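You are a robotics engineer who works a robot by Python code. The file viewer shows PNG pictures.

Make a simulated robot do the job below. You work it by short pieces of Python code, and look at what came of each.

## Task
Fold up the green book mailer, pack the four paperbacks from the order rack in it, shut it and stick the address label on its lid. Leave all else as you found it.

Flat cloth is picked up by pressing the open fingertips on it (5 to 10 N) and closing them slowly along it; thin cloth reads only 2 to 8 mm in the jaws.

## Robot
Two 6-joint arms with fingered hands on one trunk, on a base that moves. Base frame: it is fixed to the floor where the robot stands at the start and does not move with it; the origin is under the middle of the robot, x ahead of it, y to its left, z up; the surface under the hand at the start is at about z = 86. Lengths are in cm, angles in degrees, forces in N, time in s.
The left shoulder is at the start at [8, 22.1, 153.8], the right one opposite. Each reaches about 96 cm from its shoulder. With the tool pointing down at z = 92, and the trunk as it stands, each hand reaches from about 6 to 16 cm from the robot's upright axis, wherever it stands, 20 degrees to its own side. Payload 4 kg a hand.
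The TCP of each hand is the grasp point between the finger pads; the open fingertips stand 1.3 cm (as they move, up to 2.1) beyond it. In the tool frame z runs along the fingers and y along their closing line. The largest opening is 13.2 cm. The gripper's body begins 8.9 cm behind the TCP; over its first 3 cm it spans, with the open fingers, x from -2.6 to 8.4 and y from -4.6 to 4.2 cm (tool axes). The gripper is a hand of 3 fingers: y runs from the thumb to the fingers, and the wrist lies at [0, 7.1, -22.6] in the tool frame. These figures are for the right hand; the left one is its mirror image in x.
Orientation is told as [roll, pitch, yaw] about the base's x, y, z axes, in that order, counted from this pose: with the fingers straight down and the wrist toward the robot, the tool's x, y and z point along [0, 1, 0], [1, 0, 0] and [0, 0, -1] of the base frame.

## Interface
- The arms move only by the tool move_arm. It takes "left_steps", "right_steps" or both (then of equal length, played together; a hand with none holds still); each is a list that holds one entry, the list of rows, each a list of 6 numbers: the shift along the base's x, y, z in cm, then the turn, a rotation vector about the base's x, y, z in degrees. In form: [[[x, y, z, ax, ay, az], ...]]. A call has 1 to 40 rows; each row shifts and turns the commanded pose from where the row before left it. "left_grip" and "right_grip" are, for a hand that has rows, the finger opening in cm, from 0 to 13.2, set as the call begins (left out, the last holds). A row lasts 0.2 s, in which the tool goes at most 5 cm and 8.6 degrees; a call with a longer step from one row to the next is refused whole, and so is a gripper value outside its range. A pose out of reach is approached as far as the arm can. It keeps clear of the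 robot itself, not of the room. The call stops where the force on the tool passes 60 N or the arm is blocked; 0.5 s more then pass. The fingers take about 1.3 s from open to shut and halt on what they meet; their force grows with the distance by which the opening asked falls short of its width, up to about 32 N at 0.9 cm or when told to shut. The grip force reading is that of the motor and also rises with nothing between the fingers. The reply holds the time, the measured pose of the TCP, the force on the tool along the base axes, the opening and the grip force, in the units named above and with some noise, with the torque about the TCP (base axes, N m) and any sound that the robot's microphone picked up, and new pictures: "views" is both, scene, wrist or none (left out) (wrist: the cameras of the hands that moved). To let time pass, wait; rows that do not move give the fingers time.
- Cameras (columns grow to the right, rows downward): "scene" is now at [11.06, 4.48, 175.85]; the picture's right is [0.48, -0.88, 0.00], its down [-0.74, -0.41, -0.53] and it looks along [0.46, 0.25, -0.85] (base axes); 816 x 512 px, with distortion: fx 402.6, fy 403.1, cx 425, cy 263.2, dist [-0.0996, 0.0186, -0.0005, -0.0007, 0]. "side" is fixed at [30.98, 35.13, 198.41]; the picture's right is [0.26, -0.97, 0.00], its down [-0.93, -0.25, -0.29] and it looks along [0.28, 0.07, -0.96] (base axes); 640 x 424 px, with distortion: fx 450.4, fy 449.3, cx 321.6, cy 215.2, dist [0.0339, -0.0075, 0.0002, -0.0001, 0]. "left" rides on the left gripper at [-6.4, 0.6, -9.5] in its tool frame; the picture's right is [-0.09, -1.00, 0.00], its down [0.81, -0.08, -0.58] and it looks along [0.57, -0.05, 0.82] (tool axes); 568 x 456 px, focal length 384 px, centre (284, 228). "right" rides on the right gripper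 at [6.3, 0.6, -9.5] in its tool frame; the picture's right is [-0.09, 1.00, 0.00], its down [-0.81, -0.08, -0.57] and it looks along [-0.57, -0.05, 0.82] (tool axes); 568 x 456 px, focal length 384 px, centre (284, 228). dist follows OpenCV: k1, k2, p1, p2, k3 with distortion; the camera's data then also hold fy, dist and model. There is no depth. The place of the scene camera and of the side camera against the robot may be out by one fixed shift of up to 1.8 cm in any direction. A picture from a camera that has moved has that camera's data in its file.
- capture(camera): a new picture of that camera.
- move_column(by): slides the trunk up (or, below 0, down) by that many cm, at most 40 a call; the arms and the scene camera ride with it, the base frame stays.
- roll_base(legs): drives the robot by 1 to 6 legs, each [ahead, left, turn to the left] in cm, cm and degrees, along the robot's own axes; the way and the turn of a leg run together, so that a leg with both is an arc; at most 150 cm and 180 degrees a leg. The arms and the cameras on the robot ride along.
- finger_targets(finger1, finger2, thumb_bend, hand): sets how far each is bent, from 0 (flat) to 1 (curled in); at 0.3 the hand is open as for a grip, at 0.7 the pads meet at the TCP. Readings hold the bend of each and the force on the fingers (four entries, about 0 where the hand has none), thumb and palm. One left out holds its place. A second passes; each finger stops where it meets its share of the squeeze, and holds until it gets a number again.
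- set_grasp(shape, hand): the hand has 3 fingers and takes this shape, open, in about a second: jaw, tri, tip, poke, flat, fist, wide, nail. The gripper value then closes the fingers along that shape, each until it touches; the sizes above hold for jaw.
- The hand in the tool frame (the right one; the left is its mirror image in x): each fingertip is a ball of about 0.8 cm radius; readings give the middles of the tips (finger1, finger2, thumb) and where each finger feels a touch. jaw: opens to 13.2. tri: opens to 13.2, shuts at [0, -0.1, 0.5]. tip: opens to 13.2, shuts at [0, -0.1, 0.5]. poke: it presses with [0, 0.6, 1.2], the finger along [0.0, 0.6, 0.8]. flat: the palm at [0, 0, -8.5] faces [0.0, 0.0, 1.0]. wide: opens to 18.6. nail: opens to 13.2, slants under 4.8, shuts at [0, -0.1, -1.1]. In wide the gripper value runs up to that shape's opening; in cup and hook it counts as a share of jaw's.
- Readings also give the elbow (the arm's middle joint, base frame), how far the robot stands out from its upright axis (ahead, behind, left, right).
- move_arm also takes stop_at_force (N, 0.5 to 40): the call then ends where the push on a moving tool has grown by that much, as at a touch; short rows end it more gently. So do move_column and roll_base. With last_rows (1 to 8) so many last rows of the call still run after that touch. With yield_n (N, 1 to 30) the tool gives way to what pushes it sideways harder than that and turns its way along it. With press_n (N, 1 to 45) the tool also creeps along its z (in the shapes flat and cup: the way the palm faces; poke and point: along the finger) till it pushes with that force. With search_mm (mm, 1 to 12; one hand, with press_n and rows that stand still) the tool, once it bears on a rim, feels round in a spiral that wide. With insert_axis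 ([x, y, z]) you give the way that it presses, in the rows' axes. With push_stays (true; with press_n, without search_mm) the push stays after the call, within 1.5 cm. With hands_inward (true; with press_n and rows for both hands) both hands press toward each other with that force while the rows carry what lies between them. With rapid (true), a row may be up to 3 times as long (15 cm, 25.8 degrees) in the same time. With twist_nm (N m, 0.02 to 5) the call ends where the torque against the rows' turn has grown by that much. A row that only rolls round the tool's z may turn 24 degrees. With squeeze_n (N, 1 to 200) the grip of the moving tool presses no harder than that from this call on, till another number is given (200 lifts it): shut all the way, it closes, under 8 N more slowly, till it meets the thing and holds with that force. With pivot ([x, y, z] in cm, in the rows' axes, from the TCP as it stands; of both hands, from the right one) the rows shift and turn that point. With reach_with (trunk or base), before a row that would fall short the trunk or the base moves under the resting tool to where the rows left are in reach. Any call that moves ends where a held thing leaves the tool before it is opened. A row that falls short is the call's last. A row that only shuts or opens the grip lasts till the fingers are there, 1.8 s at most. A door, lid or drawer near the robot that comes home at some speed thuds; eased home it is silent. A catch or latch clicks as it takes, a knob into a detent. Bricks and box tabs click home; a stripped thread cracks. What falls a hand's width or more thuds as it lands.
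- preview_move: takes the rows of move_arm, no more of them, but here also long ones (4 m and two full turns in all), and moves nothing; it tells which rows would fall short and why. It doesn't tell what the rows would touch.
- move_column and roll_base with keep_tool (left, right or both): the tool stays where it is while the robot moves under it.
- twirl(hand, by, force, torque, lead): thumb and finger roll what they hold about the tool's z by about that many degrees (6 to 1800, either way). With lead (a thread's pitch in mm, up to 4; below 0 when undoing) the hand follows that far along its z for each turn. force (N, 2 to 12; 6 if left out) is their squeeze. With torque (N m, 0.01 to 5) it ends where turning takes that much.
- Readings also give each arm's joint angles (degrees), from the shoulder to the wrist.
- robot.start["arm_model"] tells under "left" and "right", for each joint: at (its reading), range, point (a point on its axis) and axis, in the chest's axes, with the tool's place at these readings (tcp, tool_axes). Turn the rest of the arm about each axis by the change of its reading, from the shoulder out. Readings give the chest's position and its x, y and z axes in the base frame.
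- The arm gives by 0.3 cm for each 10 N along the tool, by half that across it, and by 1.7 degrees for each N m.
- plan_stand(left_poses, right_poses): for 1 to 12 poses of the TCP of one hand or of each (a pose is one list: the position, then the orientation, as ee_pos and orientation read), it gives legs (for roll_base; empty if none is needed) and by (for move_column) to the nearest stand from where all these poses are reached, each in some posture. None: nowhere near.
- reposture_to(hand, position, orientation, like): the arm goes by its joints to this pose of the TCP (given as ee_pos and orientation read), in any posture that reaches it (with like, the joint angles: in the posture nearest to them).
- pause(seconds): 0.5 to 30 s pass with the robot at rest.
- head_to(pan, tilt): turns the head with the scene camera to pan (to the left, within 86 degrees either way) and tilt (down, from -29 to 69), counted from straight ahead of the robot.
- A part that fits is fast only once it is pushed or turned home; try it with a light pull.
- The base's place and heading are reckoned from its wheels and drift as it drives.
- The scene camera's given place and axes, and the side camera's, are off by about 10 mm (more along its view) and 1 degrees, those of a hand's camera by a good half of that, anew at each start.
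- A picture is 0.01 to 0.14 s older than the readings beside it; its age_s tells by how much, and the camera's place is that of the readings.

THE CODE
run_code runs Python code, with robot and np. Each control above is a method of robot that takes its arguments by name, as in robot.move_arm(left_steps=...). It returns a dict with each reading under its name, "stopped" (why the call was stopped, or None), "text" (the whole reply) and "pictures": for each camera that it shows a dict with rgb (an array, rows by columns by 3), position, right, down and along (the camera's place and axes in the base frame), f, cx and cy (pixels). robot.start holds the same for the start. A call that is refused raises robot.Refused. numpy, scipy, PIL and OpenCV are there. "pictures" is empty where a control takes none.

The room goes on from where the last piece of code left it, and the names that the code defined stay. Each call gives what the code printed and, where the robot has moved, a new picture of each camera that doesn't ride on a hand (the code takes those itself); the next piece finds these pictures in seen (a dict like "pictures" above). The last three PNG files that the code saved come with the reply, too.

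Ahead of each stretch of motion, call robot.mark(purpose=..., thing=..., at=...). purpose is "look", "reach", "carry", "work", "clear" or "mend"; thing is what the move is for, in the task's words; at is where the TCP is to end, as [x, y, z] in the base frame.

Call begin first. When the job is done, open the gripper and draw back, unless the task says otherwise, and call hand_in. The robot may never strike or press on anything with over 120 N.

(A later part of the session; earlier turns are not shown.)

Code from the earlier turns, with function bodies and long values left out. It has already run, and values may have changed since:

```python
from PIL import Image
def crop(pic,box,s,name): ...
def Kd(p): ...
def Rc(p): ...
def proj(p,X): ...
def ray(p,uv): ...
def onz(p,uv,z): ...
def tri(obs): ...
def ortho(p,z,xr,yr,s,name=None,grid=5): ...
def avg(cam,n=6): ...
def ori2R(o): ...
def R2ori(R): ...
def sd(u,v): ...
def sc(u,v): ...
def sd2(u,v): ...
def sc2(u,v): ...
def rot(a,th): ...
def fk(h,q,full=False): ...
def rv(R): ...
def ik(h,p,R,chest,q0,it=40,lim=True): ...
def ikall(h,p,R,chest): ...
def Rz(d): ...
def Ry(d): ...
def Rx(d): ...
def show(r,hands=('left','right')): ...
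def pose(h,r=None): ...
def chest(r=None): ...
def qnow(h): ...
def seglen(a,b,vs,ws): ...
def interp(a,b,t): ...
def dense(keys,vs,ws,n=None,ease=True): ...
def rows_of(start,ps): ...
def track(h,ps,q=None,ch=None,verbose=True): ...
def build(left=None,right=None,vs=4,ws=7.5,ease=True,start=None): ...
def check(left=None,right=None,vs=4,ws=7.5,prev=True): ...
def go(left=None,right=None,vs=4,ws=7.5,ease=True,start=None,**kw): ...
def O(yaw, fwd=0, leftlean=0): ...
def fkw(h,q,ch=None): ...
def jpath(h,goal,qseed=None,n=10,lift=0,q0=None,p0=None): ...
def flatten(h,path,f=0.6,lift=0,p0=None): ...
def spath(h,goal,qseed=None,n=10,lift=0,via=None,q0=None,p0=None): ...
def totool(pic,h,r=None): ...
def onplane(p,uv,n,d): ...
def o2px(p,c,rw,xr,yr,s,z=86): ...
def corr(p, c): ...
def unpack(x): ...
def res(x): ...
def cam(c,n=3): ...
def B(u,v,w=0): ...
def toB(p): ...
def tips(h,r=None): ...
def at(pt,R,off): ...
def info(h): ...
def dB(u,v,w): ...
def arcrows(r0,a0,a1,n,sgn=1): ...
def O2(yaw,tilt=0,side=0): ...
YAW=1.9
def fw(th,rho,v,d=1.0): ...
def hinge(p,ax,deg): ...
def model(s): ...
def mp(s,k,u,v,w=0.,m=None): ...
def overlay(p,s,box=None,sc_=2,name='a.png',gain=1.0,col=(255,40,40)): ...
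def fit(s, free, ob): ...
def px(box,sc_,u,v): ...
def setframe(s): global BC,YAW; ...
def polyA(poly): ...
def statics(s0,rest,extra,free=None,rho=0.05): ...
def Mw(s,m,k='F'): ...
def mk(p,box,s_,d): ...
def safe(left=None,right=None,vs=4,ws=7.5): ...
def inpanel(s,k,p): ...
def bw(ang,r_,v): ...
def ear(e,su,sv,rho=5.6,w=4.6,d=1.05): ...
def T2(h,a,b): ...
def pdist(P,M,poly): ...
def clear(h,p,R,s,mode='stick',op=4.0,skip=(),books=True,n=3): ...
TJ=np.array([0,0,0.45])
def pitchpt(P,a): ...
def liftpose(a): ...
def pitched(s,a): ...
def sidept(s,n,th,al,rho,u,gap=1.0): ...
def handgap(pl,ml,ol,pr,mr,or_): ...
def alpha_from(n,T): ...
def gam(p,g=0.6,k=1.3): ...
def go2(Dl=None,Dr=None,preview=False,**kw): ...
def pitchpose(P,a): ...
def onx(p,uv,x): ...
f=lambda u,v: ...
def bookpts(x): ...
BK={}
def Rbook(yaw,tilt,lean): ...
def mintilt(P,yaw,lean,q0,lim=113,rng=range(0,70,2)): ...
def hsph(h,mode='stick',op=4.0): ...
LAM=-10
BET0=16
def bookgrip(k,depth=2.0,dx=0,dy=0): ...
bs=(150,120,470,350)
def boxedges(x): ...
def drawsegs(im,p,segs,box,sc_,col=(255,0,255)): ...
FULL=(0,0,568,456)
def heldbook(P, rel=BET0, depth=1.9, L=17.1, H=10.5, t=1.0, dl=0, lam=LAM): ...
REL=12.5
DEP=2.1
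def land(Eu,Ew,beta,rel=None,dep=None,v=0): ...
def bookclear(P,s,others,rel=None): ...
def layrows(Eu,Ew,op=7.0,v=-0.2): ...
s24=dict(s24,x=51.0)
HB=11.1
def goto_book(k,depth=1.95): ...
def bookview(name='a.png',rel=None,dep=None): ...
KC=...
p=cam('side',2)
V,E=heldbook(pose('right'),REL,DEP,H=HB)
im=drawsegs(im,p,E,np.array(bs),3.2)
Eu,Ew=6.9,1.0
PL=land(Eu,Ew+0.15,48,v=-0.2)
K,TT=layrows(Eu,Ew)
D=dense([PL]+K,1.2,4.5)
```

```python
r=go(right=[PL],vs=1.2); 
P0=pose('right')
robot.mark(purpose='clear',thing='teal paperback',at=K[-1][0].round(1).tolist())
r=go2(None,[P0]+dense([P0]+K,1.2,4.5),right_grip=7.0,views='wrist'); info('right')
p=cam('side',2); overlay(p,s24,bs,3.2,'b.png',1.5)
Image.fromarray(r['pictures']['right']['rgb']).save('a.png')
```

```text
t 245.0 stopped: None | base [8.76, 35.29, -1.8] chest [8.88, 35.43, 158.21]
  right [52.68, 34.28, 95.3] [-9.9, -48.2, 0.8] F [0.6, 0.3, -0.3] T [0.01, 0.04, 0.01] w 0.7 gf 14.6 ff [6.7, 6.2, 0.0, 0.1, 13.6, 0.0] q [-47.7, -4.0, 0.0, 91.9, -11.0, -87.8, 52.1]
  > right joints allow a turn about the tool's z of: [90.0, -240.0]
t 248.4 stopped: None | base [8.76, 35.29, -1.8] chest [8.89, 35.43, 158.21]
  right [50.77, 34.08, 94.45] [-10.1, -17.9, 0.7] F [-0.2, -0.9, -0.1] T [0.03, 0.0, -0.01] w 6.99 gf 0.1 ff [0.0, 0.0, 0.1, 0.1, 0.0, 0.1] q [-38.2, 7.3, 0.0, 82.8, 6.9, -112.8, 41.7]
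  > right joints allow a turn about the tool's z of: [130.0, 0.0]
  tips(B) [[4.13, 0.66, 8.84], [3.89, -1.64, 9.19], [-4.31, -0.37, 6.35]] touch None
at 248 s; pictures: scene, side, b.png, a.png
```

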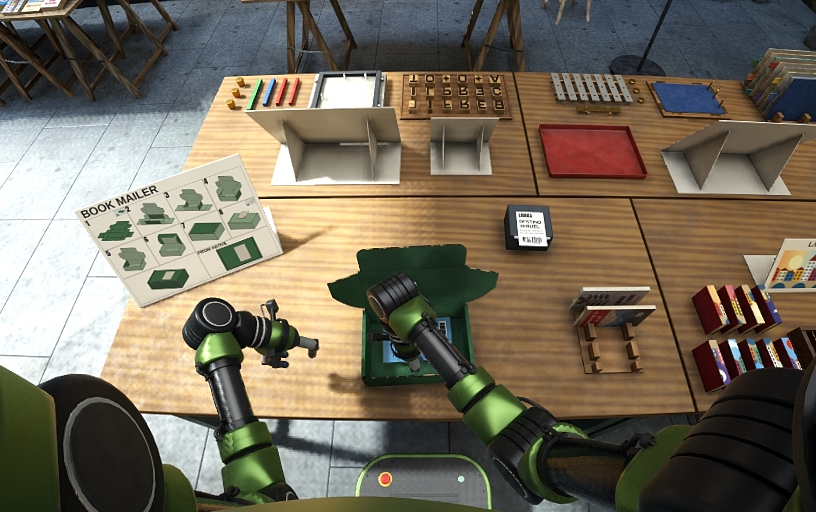

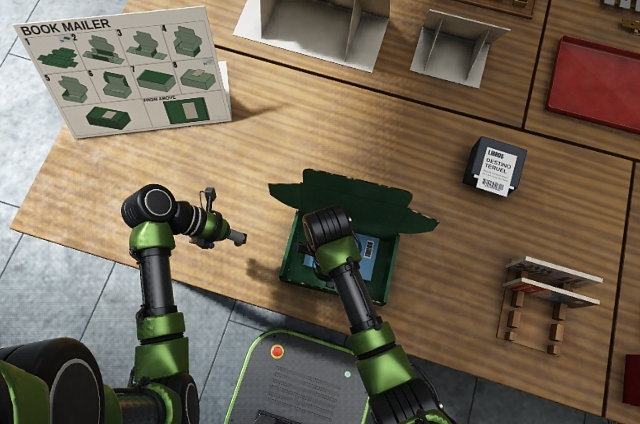

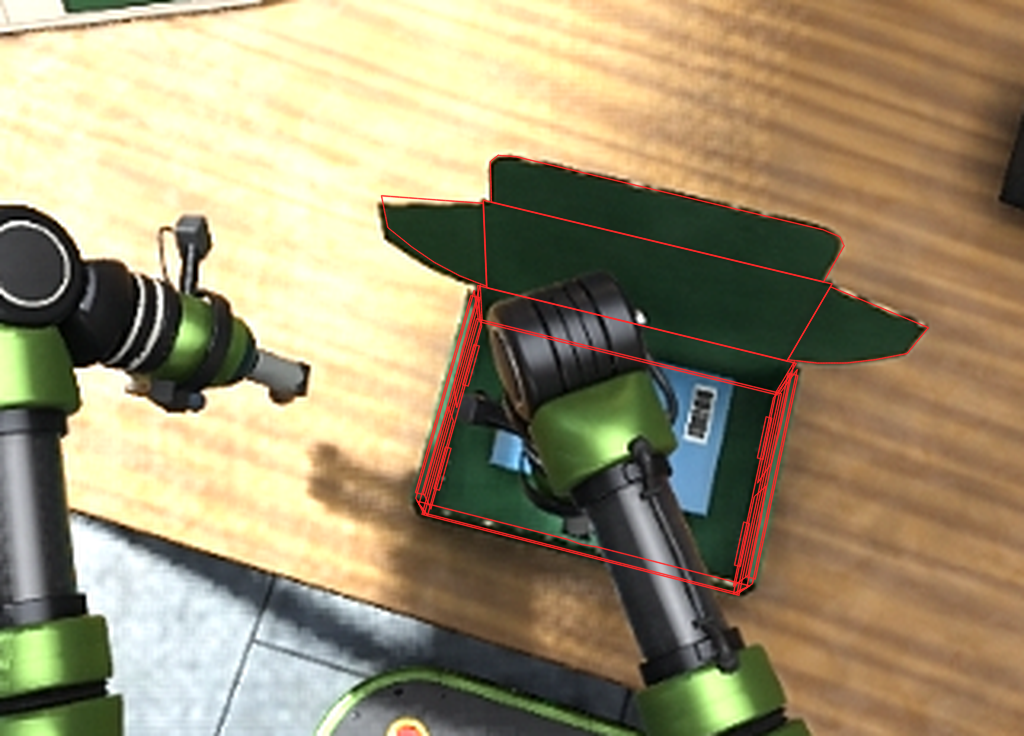

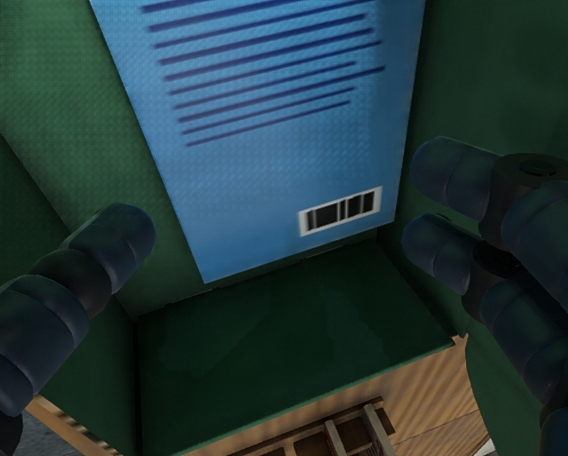

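```python
G,yb,KR=goto_book('red')
r=go(right=KR,vs=4.5,ws=8,right_grip=3.2)
def rackview(ks,name='a.png'):
    p=cam('right',2); im=overlay(p,None,FULL,1.6,None,1.3)
    for k in ks:
        cx,cy,zt,yaw=BK[k][:4]
        V=np.array([[a*0.5,b*8.55,-c*10.5] for a in (1,-1) for b in (1,-1) for c in (0,1)])@Rz(yaw).T+[cx,cy,zt]
        E=[(V[i],V[j]) for i in range(8) for j in range(i) if bin(i^j).count('1')==1 and (i%2==0 and j%2==0)]
        im=drawsegs(im,p,E,np.array(FULL),1.6)
    Image.fromarray(im).save(name)
rackview(['red','pale'])
p=cam('side',2); overlay(p,s24,bs,3.2,'b.png',1.5)
```

```text
[('F:thumb', 1.9), ('F:thumb', 3.6), ('iR:thumb', 3.7), ('bR:thumb', 3.4), ('bR:thumb', 5.4), ('wR:fing', 5.1), ('wR:fing', 6.6), ('wR:fing', 9.8), ('books:thumb', 6.0), ('books:thumb', 2.3), ('books:thumb', 1.4), ('books:thumb', 1.2), ('books:thumb', 1.1)]
right n 13 maxerr 0.00 bad [] min [ -38.  -11.   88.  -16. -113.  -29.] max [  30.    8.  113.    5. -111.   41.] end [  30.    8.   94.  -16. -111.  -29.] step 11.0
t 252.1 stopped: None | base [8.76, 35.29, -1.8] chest [9.0, 35.21, 158.28]
  right [54.47, -14.24, 101.26] [-10.3, -23.9, -2.5] F [0.2, 0.4, -0.4] T [0.0, 0.0, -0.02] w 3.34 gf 0.1 ff [0.0, 0.1, 0.0, 0.1, 0.0, 0.0] q [30.5, 7.1, 0.0, 94.4, -16.1, -111.0, -29.3]
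  > right joints allow a turn about the tool's z of: [20.0, -140.0]
at 252 s; pictures: scene, side, a.png, b.png
```

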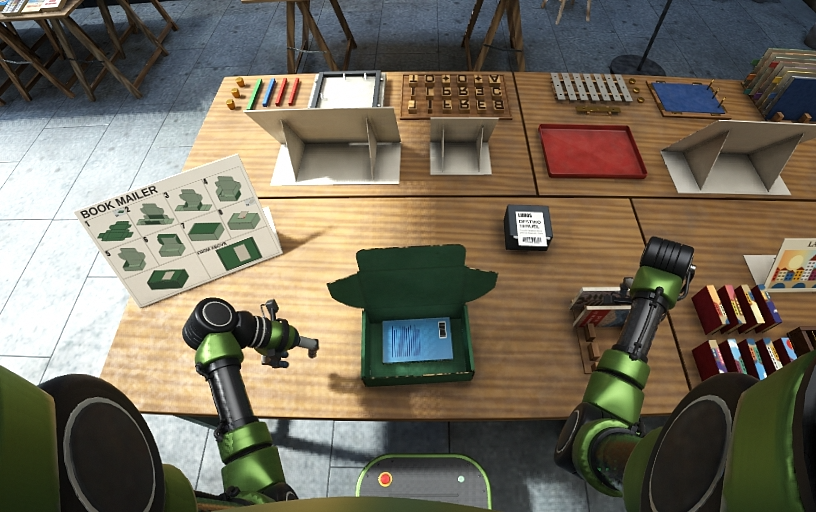

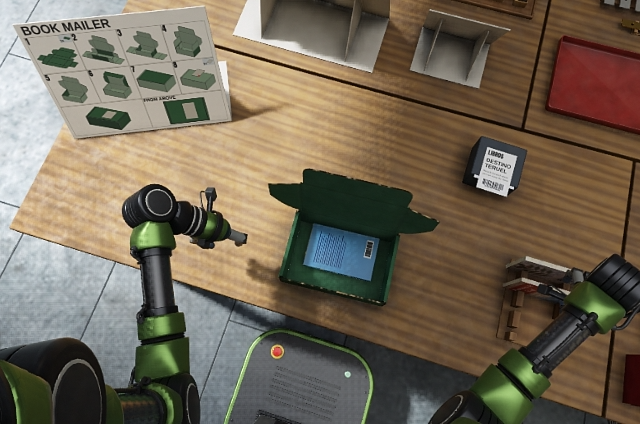

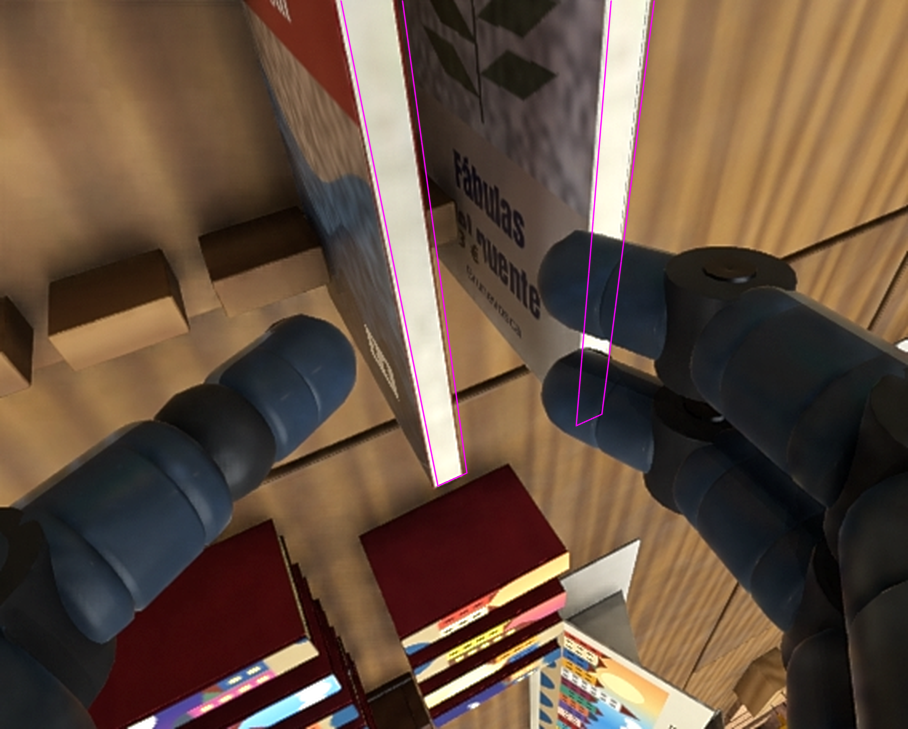

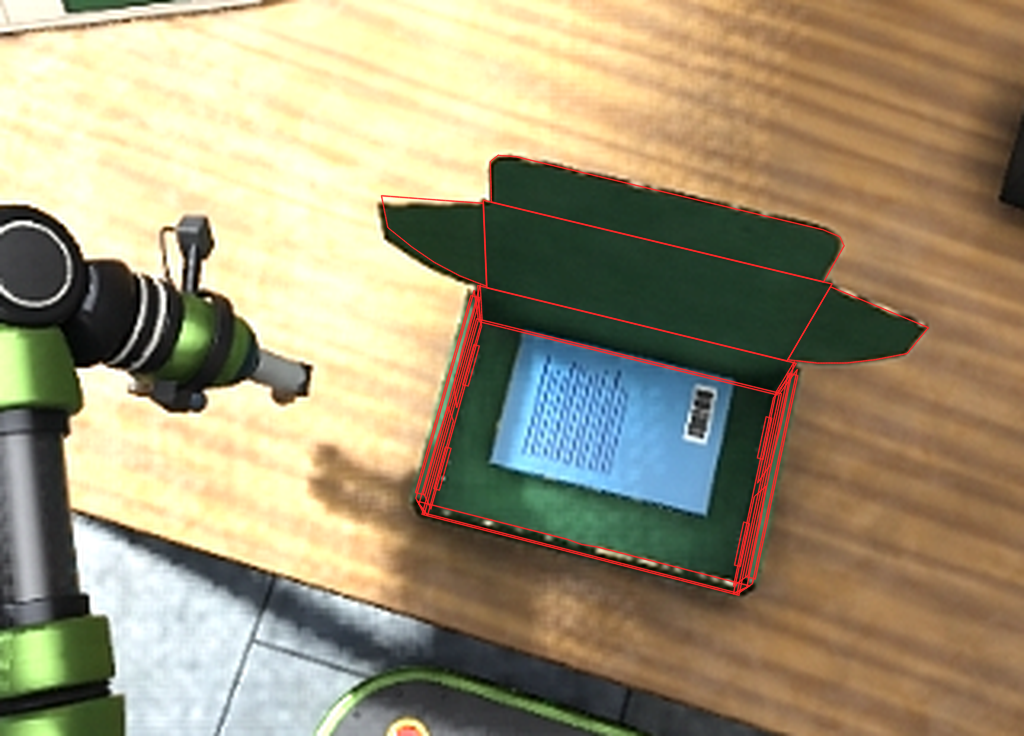

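```python
r=go(right=[at(G,Rbook(yb,BET0,LAM),TJ)],vs=2,ws=4)
r=robot.move_arm(right_steps=[[[0]*6]],right_grip=0,squeeze_n=15); show(r,('right',)); info('right')
assert 0.4<r['right_width']<1.2
Ew=2.0
robot.mark(purpose='carry',thing='red paperback',at=land(6.9,Ew+0.15,48,v=-0.2)[0].round(1).tolist())
KL=[at(G+[0,0,2.2],Rbook(yb,17.5,LAM),TJ),at(G+[-0.7,0,5.0],Rbook(yb,24,LAM),TJ)]
r=go(right=KL,vs=1.6); info('right')
bookview()
KC=[(np.array([50.5,-5,103.0]),Rbook(-2,31,LAM)),(np.array([48.0,8,104.2]),Rbook(-1,41,LAM)),land(5.9,10.3,46,v=-5),land(6.4,7.4,47,v=-0.5),land(6.8,3.2,48,v=-0.2)]
D=dense([pose('right')]+KC,4,7.5)
for P in D: print(P[0].round(1),bookclear(P,s24,['pale']),clear('right',*P,s24,'jaw',0.8,n=1,books=False), 'lowest %.1f'%heldbook(P,REL,DEP,H=HB)[0][:,2].min())
safe(right=KC,vs=4)
```

```text
t 253.4 stopped: None | base [8.76, 35.29, -1.8] chest [9.03, 35.22, 158.28]
  right [54.64, -14.2, 96.31] [-10.2, -16.3, -2.5] F [0.7, -0.5, -0.4] T [0.03, -0.03, 0.0] w 3.34 gf 0.1 ff [0.1, 0.1, 0.0, 0.0, 0.0, 0.1] q [28.3, 11.6, 0.0, 80.7, -19.1, -109.2, -26.7]
  > right joints allow a turn about the tool's z of: [200.0, -140.0]
t 255.1 stopped: None | base [8.76, 35.29, -1.8] chest [9.01, 35.22, 158.28]
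  right [54.62, -14.2, 96.28] [-10.2, -16.3, -2.5] F [-0.7, 0.9, 0.4] T [-0.02, 0.04, 0.03] w 0.85 gf 15.0 ff [5.2, 6.6, 0.0, 0.0, 12.1, 0.0] q [28.3, 11.7, 0.0, 80.6, -19.1, -109.2, -26.7]
  > right joints allow a turn about the tool's z of: [200.0, -140.0]
  tips(B) [[4.44, -47.63, 9.55], [4.12, -49.97, 9.96], [2.06, -48.71, 9.35]] touch [[1.09, 0.36, 0.32], [-1.17, 0.43, 0.42], [0.0, -0.6, 0.43]]
t 256.6 stopped: None | base [8.76, 35.29, -1.8] chest [8.99, 35.22, 158.28]
  right [54.21, -14.6, 101.49] [-9.5, -23.8, -2.4] F [0.3, -1.2, -0.8] T [0.0, 0.06, 0.0] w 0.8 gf 15.3 ff [6.2, 6.6, 0.1, 0.1, 12.9, 0.0] q [31.0, 7.5, 0.0, 94.3, -15.9, -111.5, -30.4]
  > right joints allow a turn about the tool's z of: [20.0, -140.0]
  tips(B) [[4.06, -48.02, 14.93], [3.71, -50.36, 15.28], [1.73, -49.11, 14.42]] touch [[1.12, 0.36, 0.42], [-1.2, 0.54, 0.42], [-0.05, -0.52, 0.4]]
[ 53.5 -12.8 101.8] ('pale', 3.5) [('table:thumb', 14.0)] lowest 92.4
[ 52.1  -9.1 102.4] ('pale', 4.6) [('table:thumb', 14.5)] lowest 93.1
[ 50.7  -5.5 102.9] ('pale', 5.8) [('table:thumb', 15.1)] lowest 93.8
[ 49.9  -1.6 103.3] ('pale', 6.3) [('table:thumb', 15.4)] lowest 94.4
[ 49.1   2.2 103.7] ('pale', 6.8) [('wR:fing', 14.5)] lowest 94.9
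[ 48.4   6.1 104. ] ('oR', 7.5) [('wR:fing', 12.4)] lowest 95.4
[ 48.4  10.  104.2] ('oR', 3.9) [('wR:fing', 10.6)] lowest 95.8
[ 49.1  13.8 104.3] ('bR', 2.0) [('wR:fing', 9.0)] lowest 95.9
[ 49.8  17.7 104.4] ('bR', 2.2) [('wR:fing', 8.3)] lowest 96.1
[ 50.5  21.6 104.5] ('bR', 2.3) [('wR:fing', 7.6)] lowest 96.3
[ 51.2  25.5 104.6] ('bR', 2.5) [('lid:fing', 6.9)] lowest 96.4
[ 52.   29.4 104.7] ('lid', 2.4) [('lid:fing', 6.1)] lowest 96.6
[ 52.2  32.7 102.6] ('iR', 1.5) [('lid:fing', 5.7)] lowest 94.6
[52.4 34.2 99.4] ('B', 1.3) [('F:thumb', 4.9)] lowest 91.4
[52.6 34.3 97.4] ('B', 1.0) [('F:thumb', 3.5)] lowest 89.5
right n 15 maxerr 0.00 bad [] min [ -48.  -23.   95.  -15. -112.  -29.] max [ 29.   5. 125.  -8. -91.  52.] end [-48.  -4.  95. -11. -91.  52.] step 9.0
at 257 s; pictures: scene, side, a.png
```

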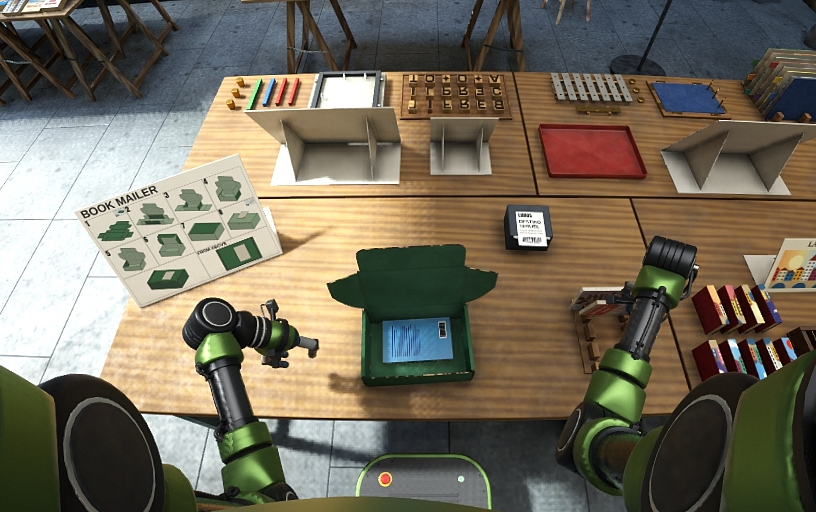

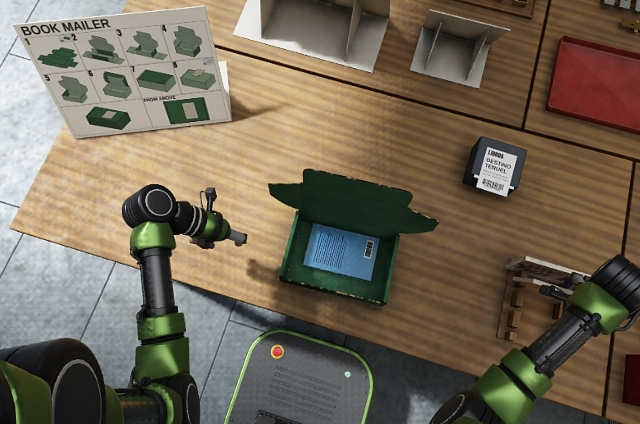

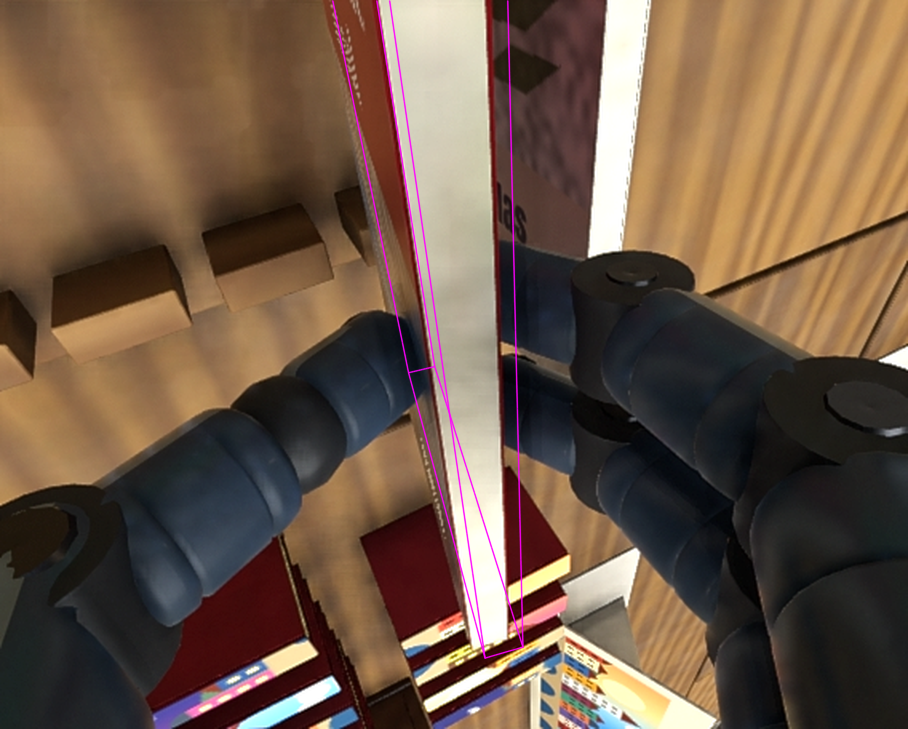

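```python
Eu,Ew=6.9,2.0
PL=land(Eu,Ew+0.2,48,v=-0.2)
P0=pose('right')
D=dense([P0]+KC,4,7.5)+dense([KC[-1],PL],0.6,7.5,ease=False)
go2(None,D,preview=True)
r=go2(None,D); info('right')
p=cam('side',2); V,E=heldbook(pose('right'),REL,DEP,H=HB)
im=overlay(p,s24,bs,3.2,None,1.5); im=drawsegs(im,p,E,np.array(bs),3.2); Image.fromarray(im).save('b.png')
def layrows(Eu,Ew,op=7.0,v=-0.2,db=0):
    TT=np.array([0,-(op/2+0.85),0.43]); K=[]
    for g,rho,beta in ((33,9.2,38),(28.5,10.3,28+db*0.5),(26,11.0,21+db),(29,12.0,18+db)):
        t=np.radians(g); c=np.array([Eu,Ew])+rho*np.array([-np.cos(t),np.sin(t)])+0.8*np.array([-np.sin(t),-np.cos(t)])
        K.append(at(B(c[0],v,c[1]),Rbook(YAW,beta,LAM),TT))
    return K,TT
K,TT=layrows(Eu,Ew,db=2)
D=dense([pose('right')]+K,1.2,4.5)
for i,P in enumerate(D): print(toB(P[0]).round(1),clear('right',*P,s24,'jaw',min(7,0.7+i*1.5),n=2,books=False))
_=track('right',D)
```

```text
right n 17 maxerr 0.00 bad [] min [ -48.  -23.   93.  -15. -112.  -29.] max [ 29.   5. 125.  -8. -90.  52.] end [-48.  -3.  93. -11. -90.  52.] step 9.0
t 261.3 stopped: None | base [8.76, 35.29, -1.8] chest [8.94, 35.38, 158.11]
  right [52.49, 34.52, 96.26] [-10.1, -48.1, 0.5] F [-0.7, -0.2, -1.0] T [-0.01, 0.02, 0.01] w 0.87 gf 15.4 ff [5.6, 7.5, 0.1, 0.1, 13.4, 0.1] q [-47.9, -3.8, 0.0, 93.2, -10.8, -89.4, 52.1]
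  > right joints allow a turn about the tool's z of: [90.0, -240.0]
  tips(B) [[2.81, 1.17, 10.21], [2.43, -1.27, 10.58], [0.94, -0.04, 8.82]] touch [[1.16, 0.39, 0.35], [-1.18, 0.4, 0.24], [0.02, -0.59, 0.4]]
[1.7 0.  9.8] [('F:thumb', 2.9), ('lid:fing', 4.9)]
[ 1.8 -0.1  9.6] [('F:thumb', 2.8), ('lid:fing', 4.2)]
[ 1.9 -0.1  9.3] [('F:thumb', 2.7), ('lid:fing', 3.5)]
[ 1.5 -0.1  9. ] [('F:thumb', 2.3), ('lid:fing', 3.1)]
[ 1.1 -0.1  8.7] [('F:thumb', 2.0), ('lid:fing', 2.8)]
[ 0.7 -0.1  8.4] [('F:thumb', 1.8), ('lid:fing', 2.8)]
[ 0.3 -0.1  8.5] [('F:thumb', 1.7), ('lid:fing', 3.0)]
[-0.  -0.1  9. ] [('F:thumb', 1.7), ('lid:fing', 3.3)]
right n 8 maxerr 0.01 bad [] min [ -47.   -3.   84.   -9. -113.   42.] max [-39.   7.  92.   6. -91.  51.] end [ -39.    7.   85.    6. -113.   42.] step 3.0
at 261 s; pictures: scene, side, b.png
```

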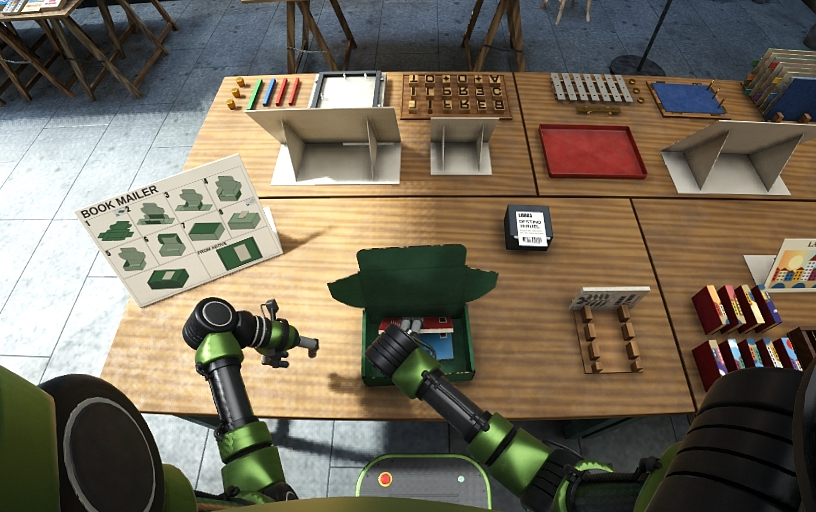

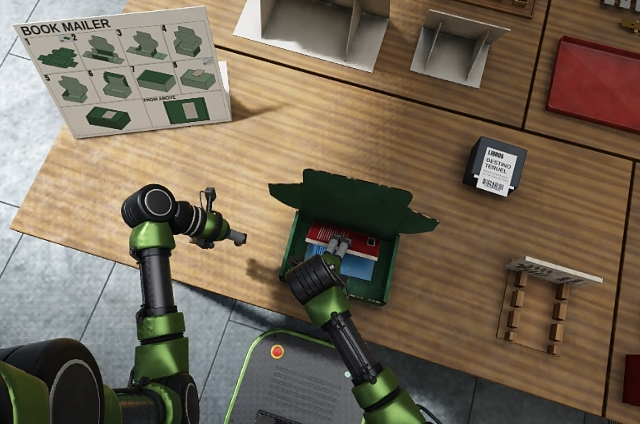

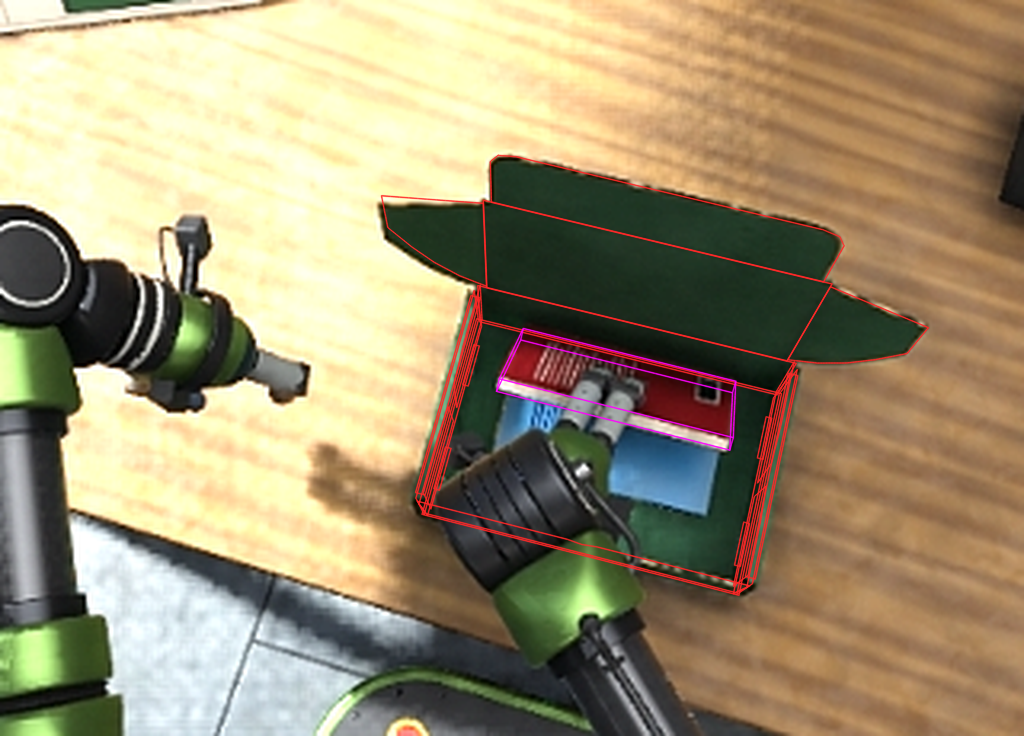

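```python
P0=pose('right')
robot.mark(purpose='clear',thing='red paperback',at=K[-1][0].round(1).tolist())
r=go2(None,[P0]+dense([P0]+K,1.2,4.5),right_grip=7.0,views='wrist'); info('right')
p=cam('side',2); overlay(p,s24,bs,3.2,'b.png',1.5)
Image.fromarray(r['pictures']['right']['rgb']).save('a.png')
```

```text
t 264.8 stopped: None | base [8.76, 35.29, -1.8] chest [8.96, 35.38, 158.11]
  right [51.07, 34.27, 95.3] [-9.8, -19.8, 0.8] F [0.3, 1.1, -0.3] T [0.01, 0.04, -0.01] w 6.95 gf 0.1 ff [0.1, 0.0, 0.0, 0.0, 0.1, 0.0] q [-38.7, 6.5, 0.0, 85.5, 6.0, -112.9, 41.9]
  > right joints allow a turn about the tool's z of: [130.0, 0.0]
  tips(B) [[4.43, 0.89, 9.8], [4.35, -1.42, 10.18], [-3.8, -0.22, 7.15]] touch None
at 265 s; pictures: scene, side, b.png, a.png
```

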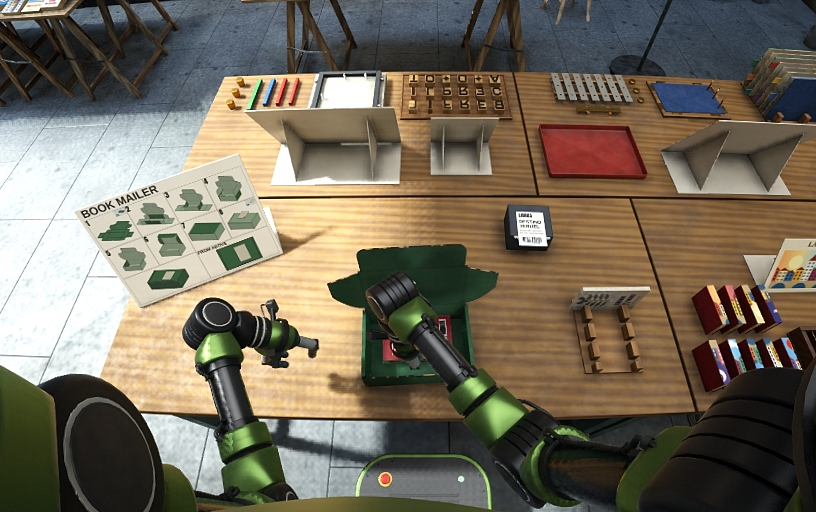

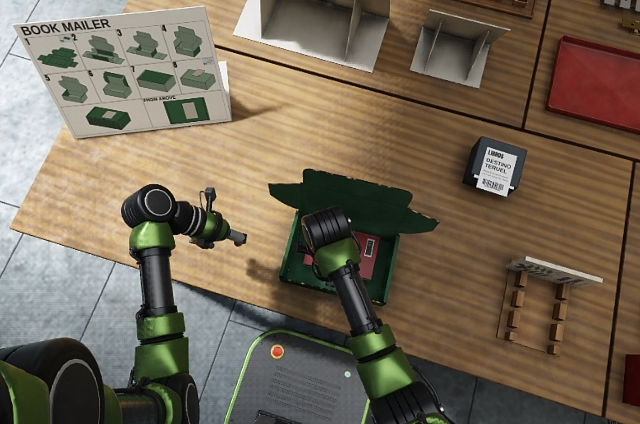

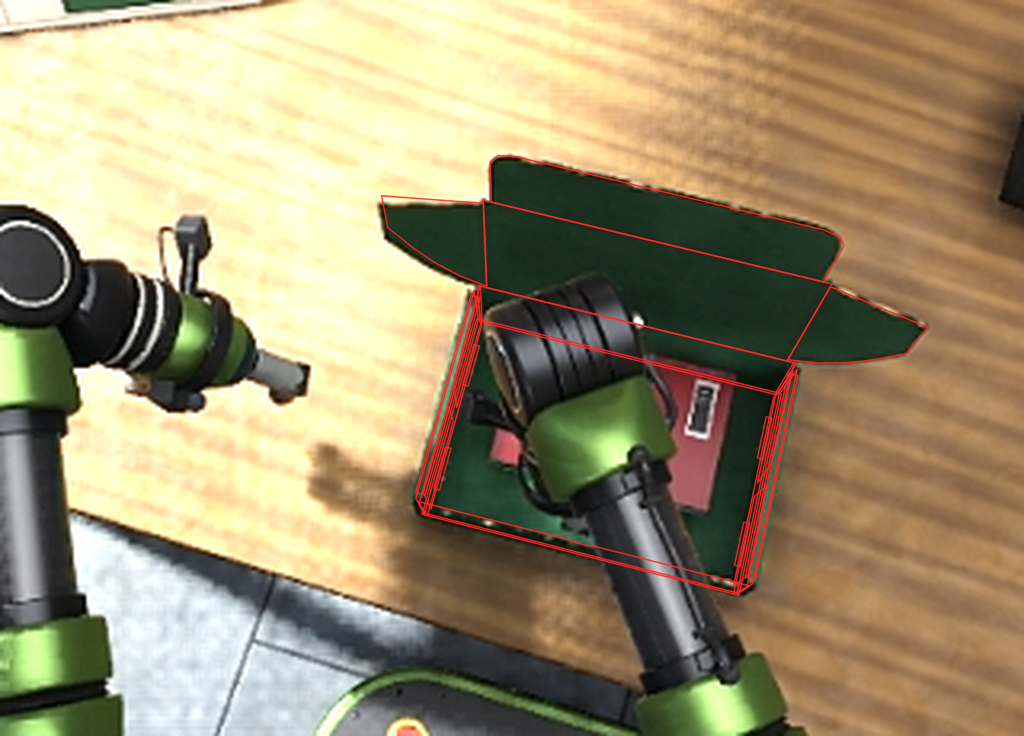

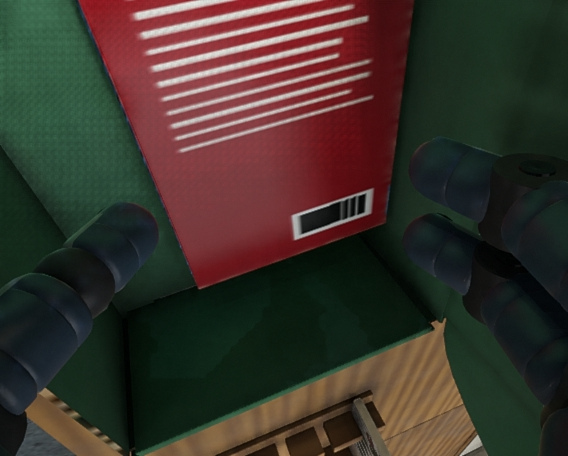

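```python
def goto_book(k,depth=1.95):
    cx,cy,zt,yaw=BK[k][:4]; G=np.array([cx+0.05,cy+0.0,97.7-depth+(zt-97.45)*0.6])
    pre=at(G+[-0.6,0,5.0],Rbook(yaw,24,LAM),TJ)
    P0=pose('right'); c=toB(P0[0])
    KR=[(B(c[0]+0.2,-3.5,12.8),Rbook(YAW,28,LAM)),(B(-0.3,-11,14),Rbook(YAW,32,LAM)),(np.array([0.5*cx+0.5*50-0.5,3,102.2]),Rbook(-2,30,LAM)),pre]
    D=dense([P0]+KR,4.5,8)
    cl=[clear('right',*P,s24,'jaw',7 if i<3 else 3.4,n=1)[0] for i,P in enumerate(D)]; print(cl)
    assert min(c[1] for c in cl)>0.6
    safe(right=KR,vs=4.5,ws=8)
    robot.mark(purpose='reach',thing=k+' paperback',at=at(G,Rbook(yaw,BET0,LAM),TJ)[0].round(1).tolist())
    return G,yaw,KR
G,yb,KR=goto_book('pale')
r=go(right=KR,vs=4.5,ws=8,right_grip=3.2)
rackview(['pale'])
p=cam('side',2); overlay(p,s24,bs,3.2,'b.png',1.5)
```

```text
[('F:thumb', 2.4), ('lid:fing', 3.8), ('bR:thumb', 3.0), ('bR:thumb', 3.6), ('wR:fing', 4.6), ('wR:fing', 4.1), ('wR:fing', 6.2), ('books:fing', 9.1), ('books:thumb', 5.3), ('books:thumb', 1.9), ('books:thumb', 1.3), ('books:thumb', 1.2), ('books:thumb', 1.1)]
right n 13 maxerr 0.00 bad [] min [ -38.  -10.   85.  -15. -113.  -25.] max [  27.   14.  111.    4. -110.   41.] end [  27.   14.   85.  -15. -110.  -25.] step 10.0
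t 268.7 stopped: None | base [8.76, 35.29, -1.8] chest [9.07, 35.24, 158.1]
  right [59.08, -14.61, 101.66] [-9.8, -24.2, -2.6] F [-1.2, -0.8, 0.0] T [0.0, -0.04, 0.04] w 3.15 gf 0.0 ff [0.0, 0.0, 0.0, 0.0, 0.0, 0.0] q [27.7, 13.7, 0.0, 86.3, -15.1, -110.3, -26.0]
  > right joints allow a turn about the tool's z of: [200.0, -140.0]
at 269 s; pictures: scene, side, a.png, b.png
```

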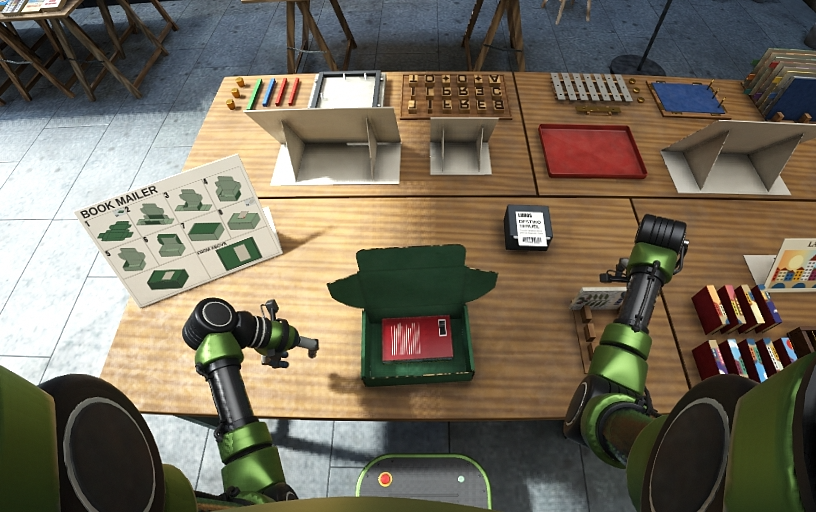

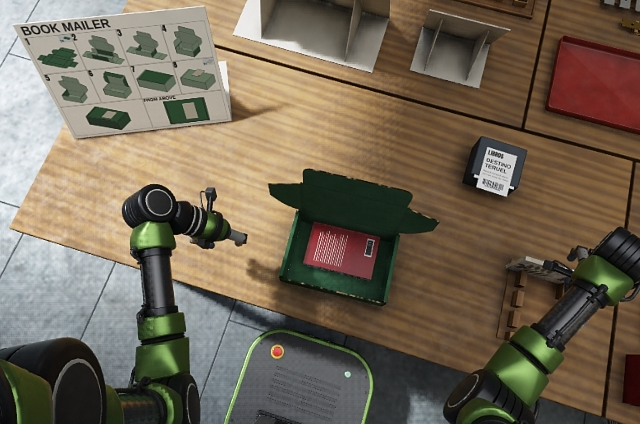

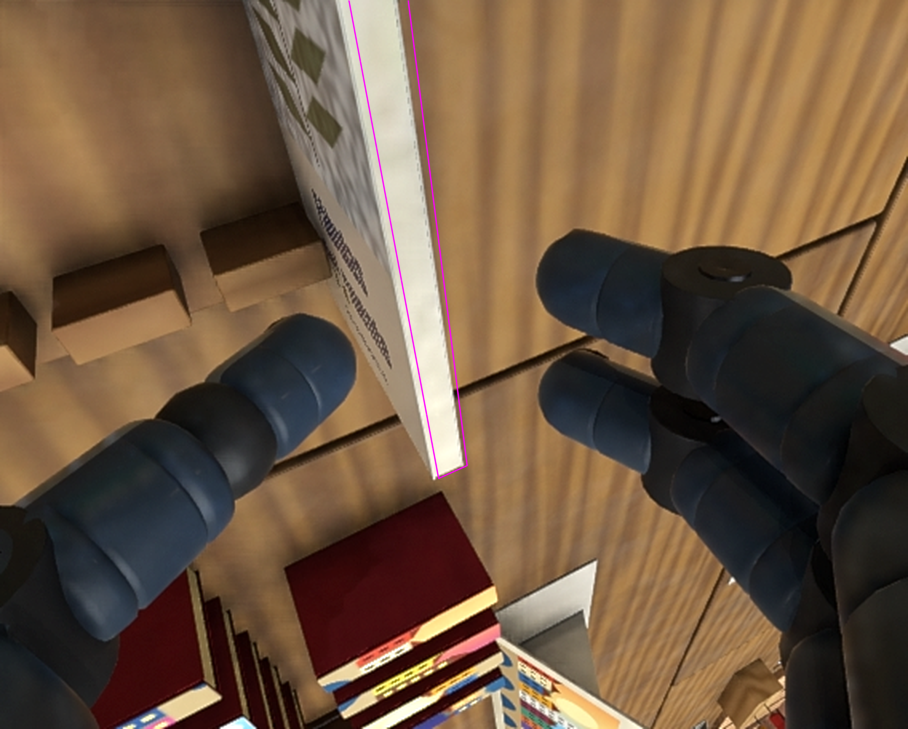

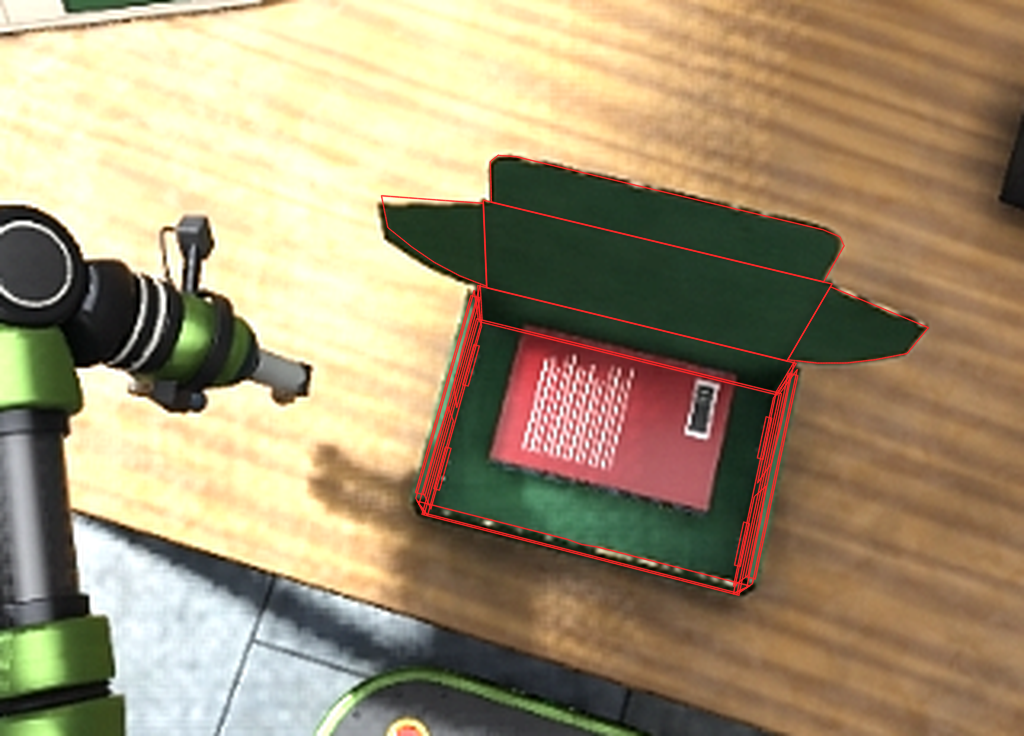

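```python
r=go(right=[at(G,Rbook(yb,BET0,LAM),TJ)],vs=2,ws=4)
r=robot.move_arm(right_steps=[[[0]*6]],right_grip=0,squeeze_n=15); show(r,('right',)); info('right')
assert 0.4<r['right_width']<1.3
Ew=3.0
robot.mark(purpose='carry',thing='pale paperback',at=land(6.9,Ew+0.2,48,v=-0.2)[0].round(1).tolist())
KL=[at(G+[0,0,2.2],Rbook(yb,17.5,LAM),TJ),at(G+[-0.7,0,5.0],Rbook(yb,24,LAM),TJ)]
r=go(right=KL,vs=1.6); info('right')
bookview()
KC=[(np.array([55.0,-5,103.1]),Rbook(-2,31,LAM)),(np.array([51.0,8,104.3]),Rbook(-1,41,LAM)),land(5.9,10.3,46,v=-5),land(6.4,7.6,47,v=-0.5),land(6.8,4.2,48,v=-0.2)]
D=dense([pose('right')]+KC,4,7.5)
for P in D: print(P[0].round(1),bookclear(P,s24,[]),clear('right',*P,s24,'jaw',0.8,n=1,books=False), 'lowest %.1f'%heldbook(P,REL,DEP,H=HB)[0][:,2].min())
safe(right=KC,vs=4)
```

```text
t 270.1 stopped: None | base [8.76, 35.29, -1.8] chest [9.09, 35.23, 158.1]
  right [59.98, -14.5, 96.27] [-10.4, -16.0, -2.4] F [1.0, -0.1, -0.5] T [0.02, 0.03, -0.01] w 3.15 gf 0.0 ff [0.0, 0.0, 0.0, 0.0, 0.0, 0.0] q [25.2, 20.0, 0.0, 68.7, -18.3, -107.1, -22.6]
  > right joints allow a turn about the tool's z of: [200.0, -150.0]
t 271.7 stopped: None | base [8.76, 35.29, -1.8] chest [9.11, 35.21, 158.1]
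  right [59.98, -14.5, 96.22] [-10.5, -15.7, -2.4] F [-0.4, -0.8, 0.5] T [0.02, 0.02, -0.04] w 0.58 gf 15.2 ff [7.5, 6.0, 0.0, 0.1, 13.7, 0.0] q [25.1, 20.0, 0.0, 68.6, -18.3, -107.1, -22.5]
  > right joints allow a turn about the tool's z of: [200.0, -150.0]
  tips(B) [[9.88, -47.99, 9.43], [9.63, -50.32, 10.02], [7.53, -49.05, 9.23]] touch [[1.08, 0.37, 0.39], [-1.21, 0.62, 0.44], [0.0, -0.61, 0.47]]
t 273.2 stopped: None | base [8.76, 35.29, -1.8] chest [9.05, 35.24, 158.1]
  right [59.16, -14.37, 101.48] [-9.6, -24.0, -2.7] F [-0.8, 0.2, -1.1] T [-0.01, -0.01, -0.02] w 0.58 gf 15.5 ff [7.5, 6.1, 0.1, 0.0, 13.8, 0.0] q [27.7, 13.6, 0.0, 86.2, -15.0, -110.3, -26.0]
  > right joints allow a turn about the tool's z of: [200.0, -140.0]
  tips(B) [[9.12, -47.85, 14.9], [8.78, -50.18, 15.42], [6.83, -48.91, 14.35]] touch [[1.08, 0.39, 0.33], [-1.14, 0.64, 0.42], [0.02, -0.57, 0.52]]
[ 58.4 -12.6 101.8] ('wR', 20.0) [('table:thumb', 14.0)] lowest 92.5
[ 56.8  -9.1 102.4] ('wR', 16.7) [('table:thumb', 14.6)] lowest 93.2
[ 55.3  -5.6 103. ] ('wR', 13.4) [('wR:cam', 14.4)] lowest 93.9
[ 54.1  -1.9 103.4] ('wR', 10.3) [('wR:cam', 13.1)] lowest 94.4
[ 52.9   1.8 103.7] ('wR', 7.5) [('wR:cam', 12.5)] lowest 94.9
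[ 51.8   5.5 104.1] ('wR', 5.6) [('wR:fing', 10.4)] lowest 95.4
[ 51.1   9.2 104.3] ('wR', 4.0) [('wR:fing', 8.5)] lowest 95.9
[ 51.2  13.1 104.4] ('bR', 2.1) [('wR:fing', 7.0)] lowest 96.0
[ 51.4  17.  104.5] ('bR', 2.2) [('wR:fing', 6.7)] lowest 96.1
[ 51.6  20.9 104.5] ('bR', 2.3) [('wR:fing', 6.5)] lowest 96.3
[ 51.8  24.8 104.6] ('bR', 2.4) [('lid:fing', 6.4)] lowest 96.4
[ 51.9  28.6 104.7] ('lid', 2.5) [('lid:fing', 6.2)] lowest 96.6
[ 52.2  32.1 103.1] ('bR', 1.3) [('lid:fing', 5.8)] lowest 95.1
[ 52.4  34.2 100.3] ('B', 1.5) [('lid:fing', 5.3)] lowest 92.4
[52.6 34.3 98.4] ('B', 1.1) [('F:thumb', 4.2)] lowest 90.5
right n 15 maxerr 0.00 bad [] min [ -48.  -18.   90.  -14. -112.  -24.] max [ 26.  11. 122.  -8. -93.  51.] end [-48.  -4.  97. -11. -93.  51.] step 8.0
at 273 s; pictures: scene, side, a.png
```

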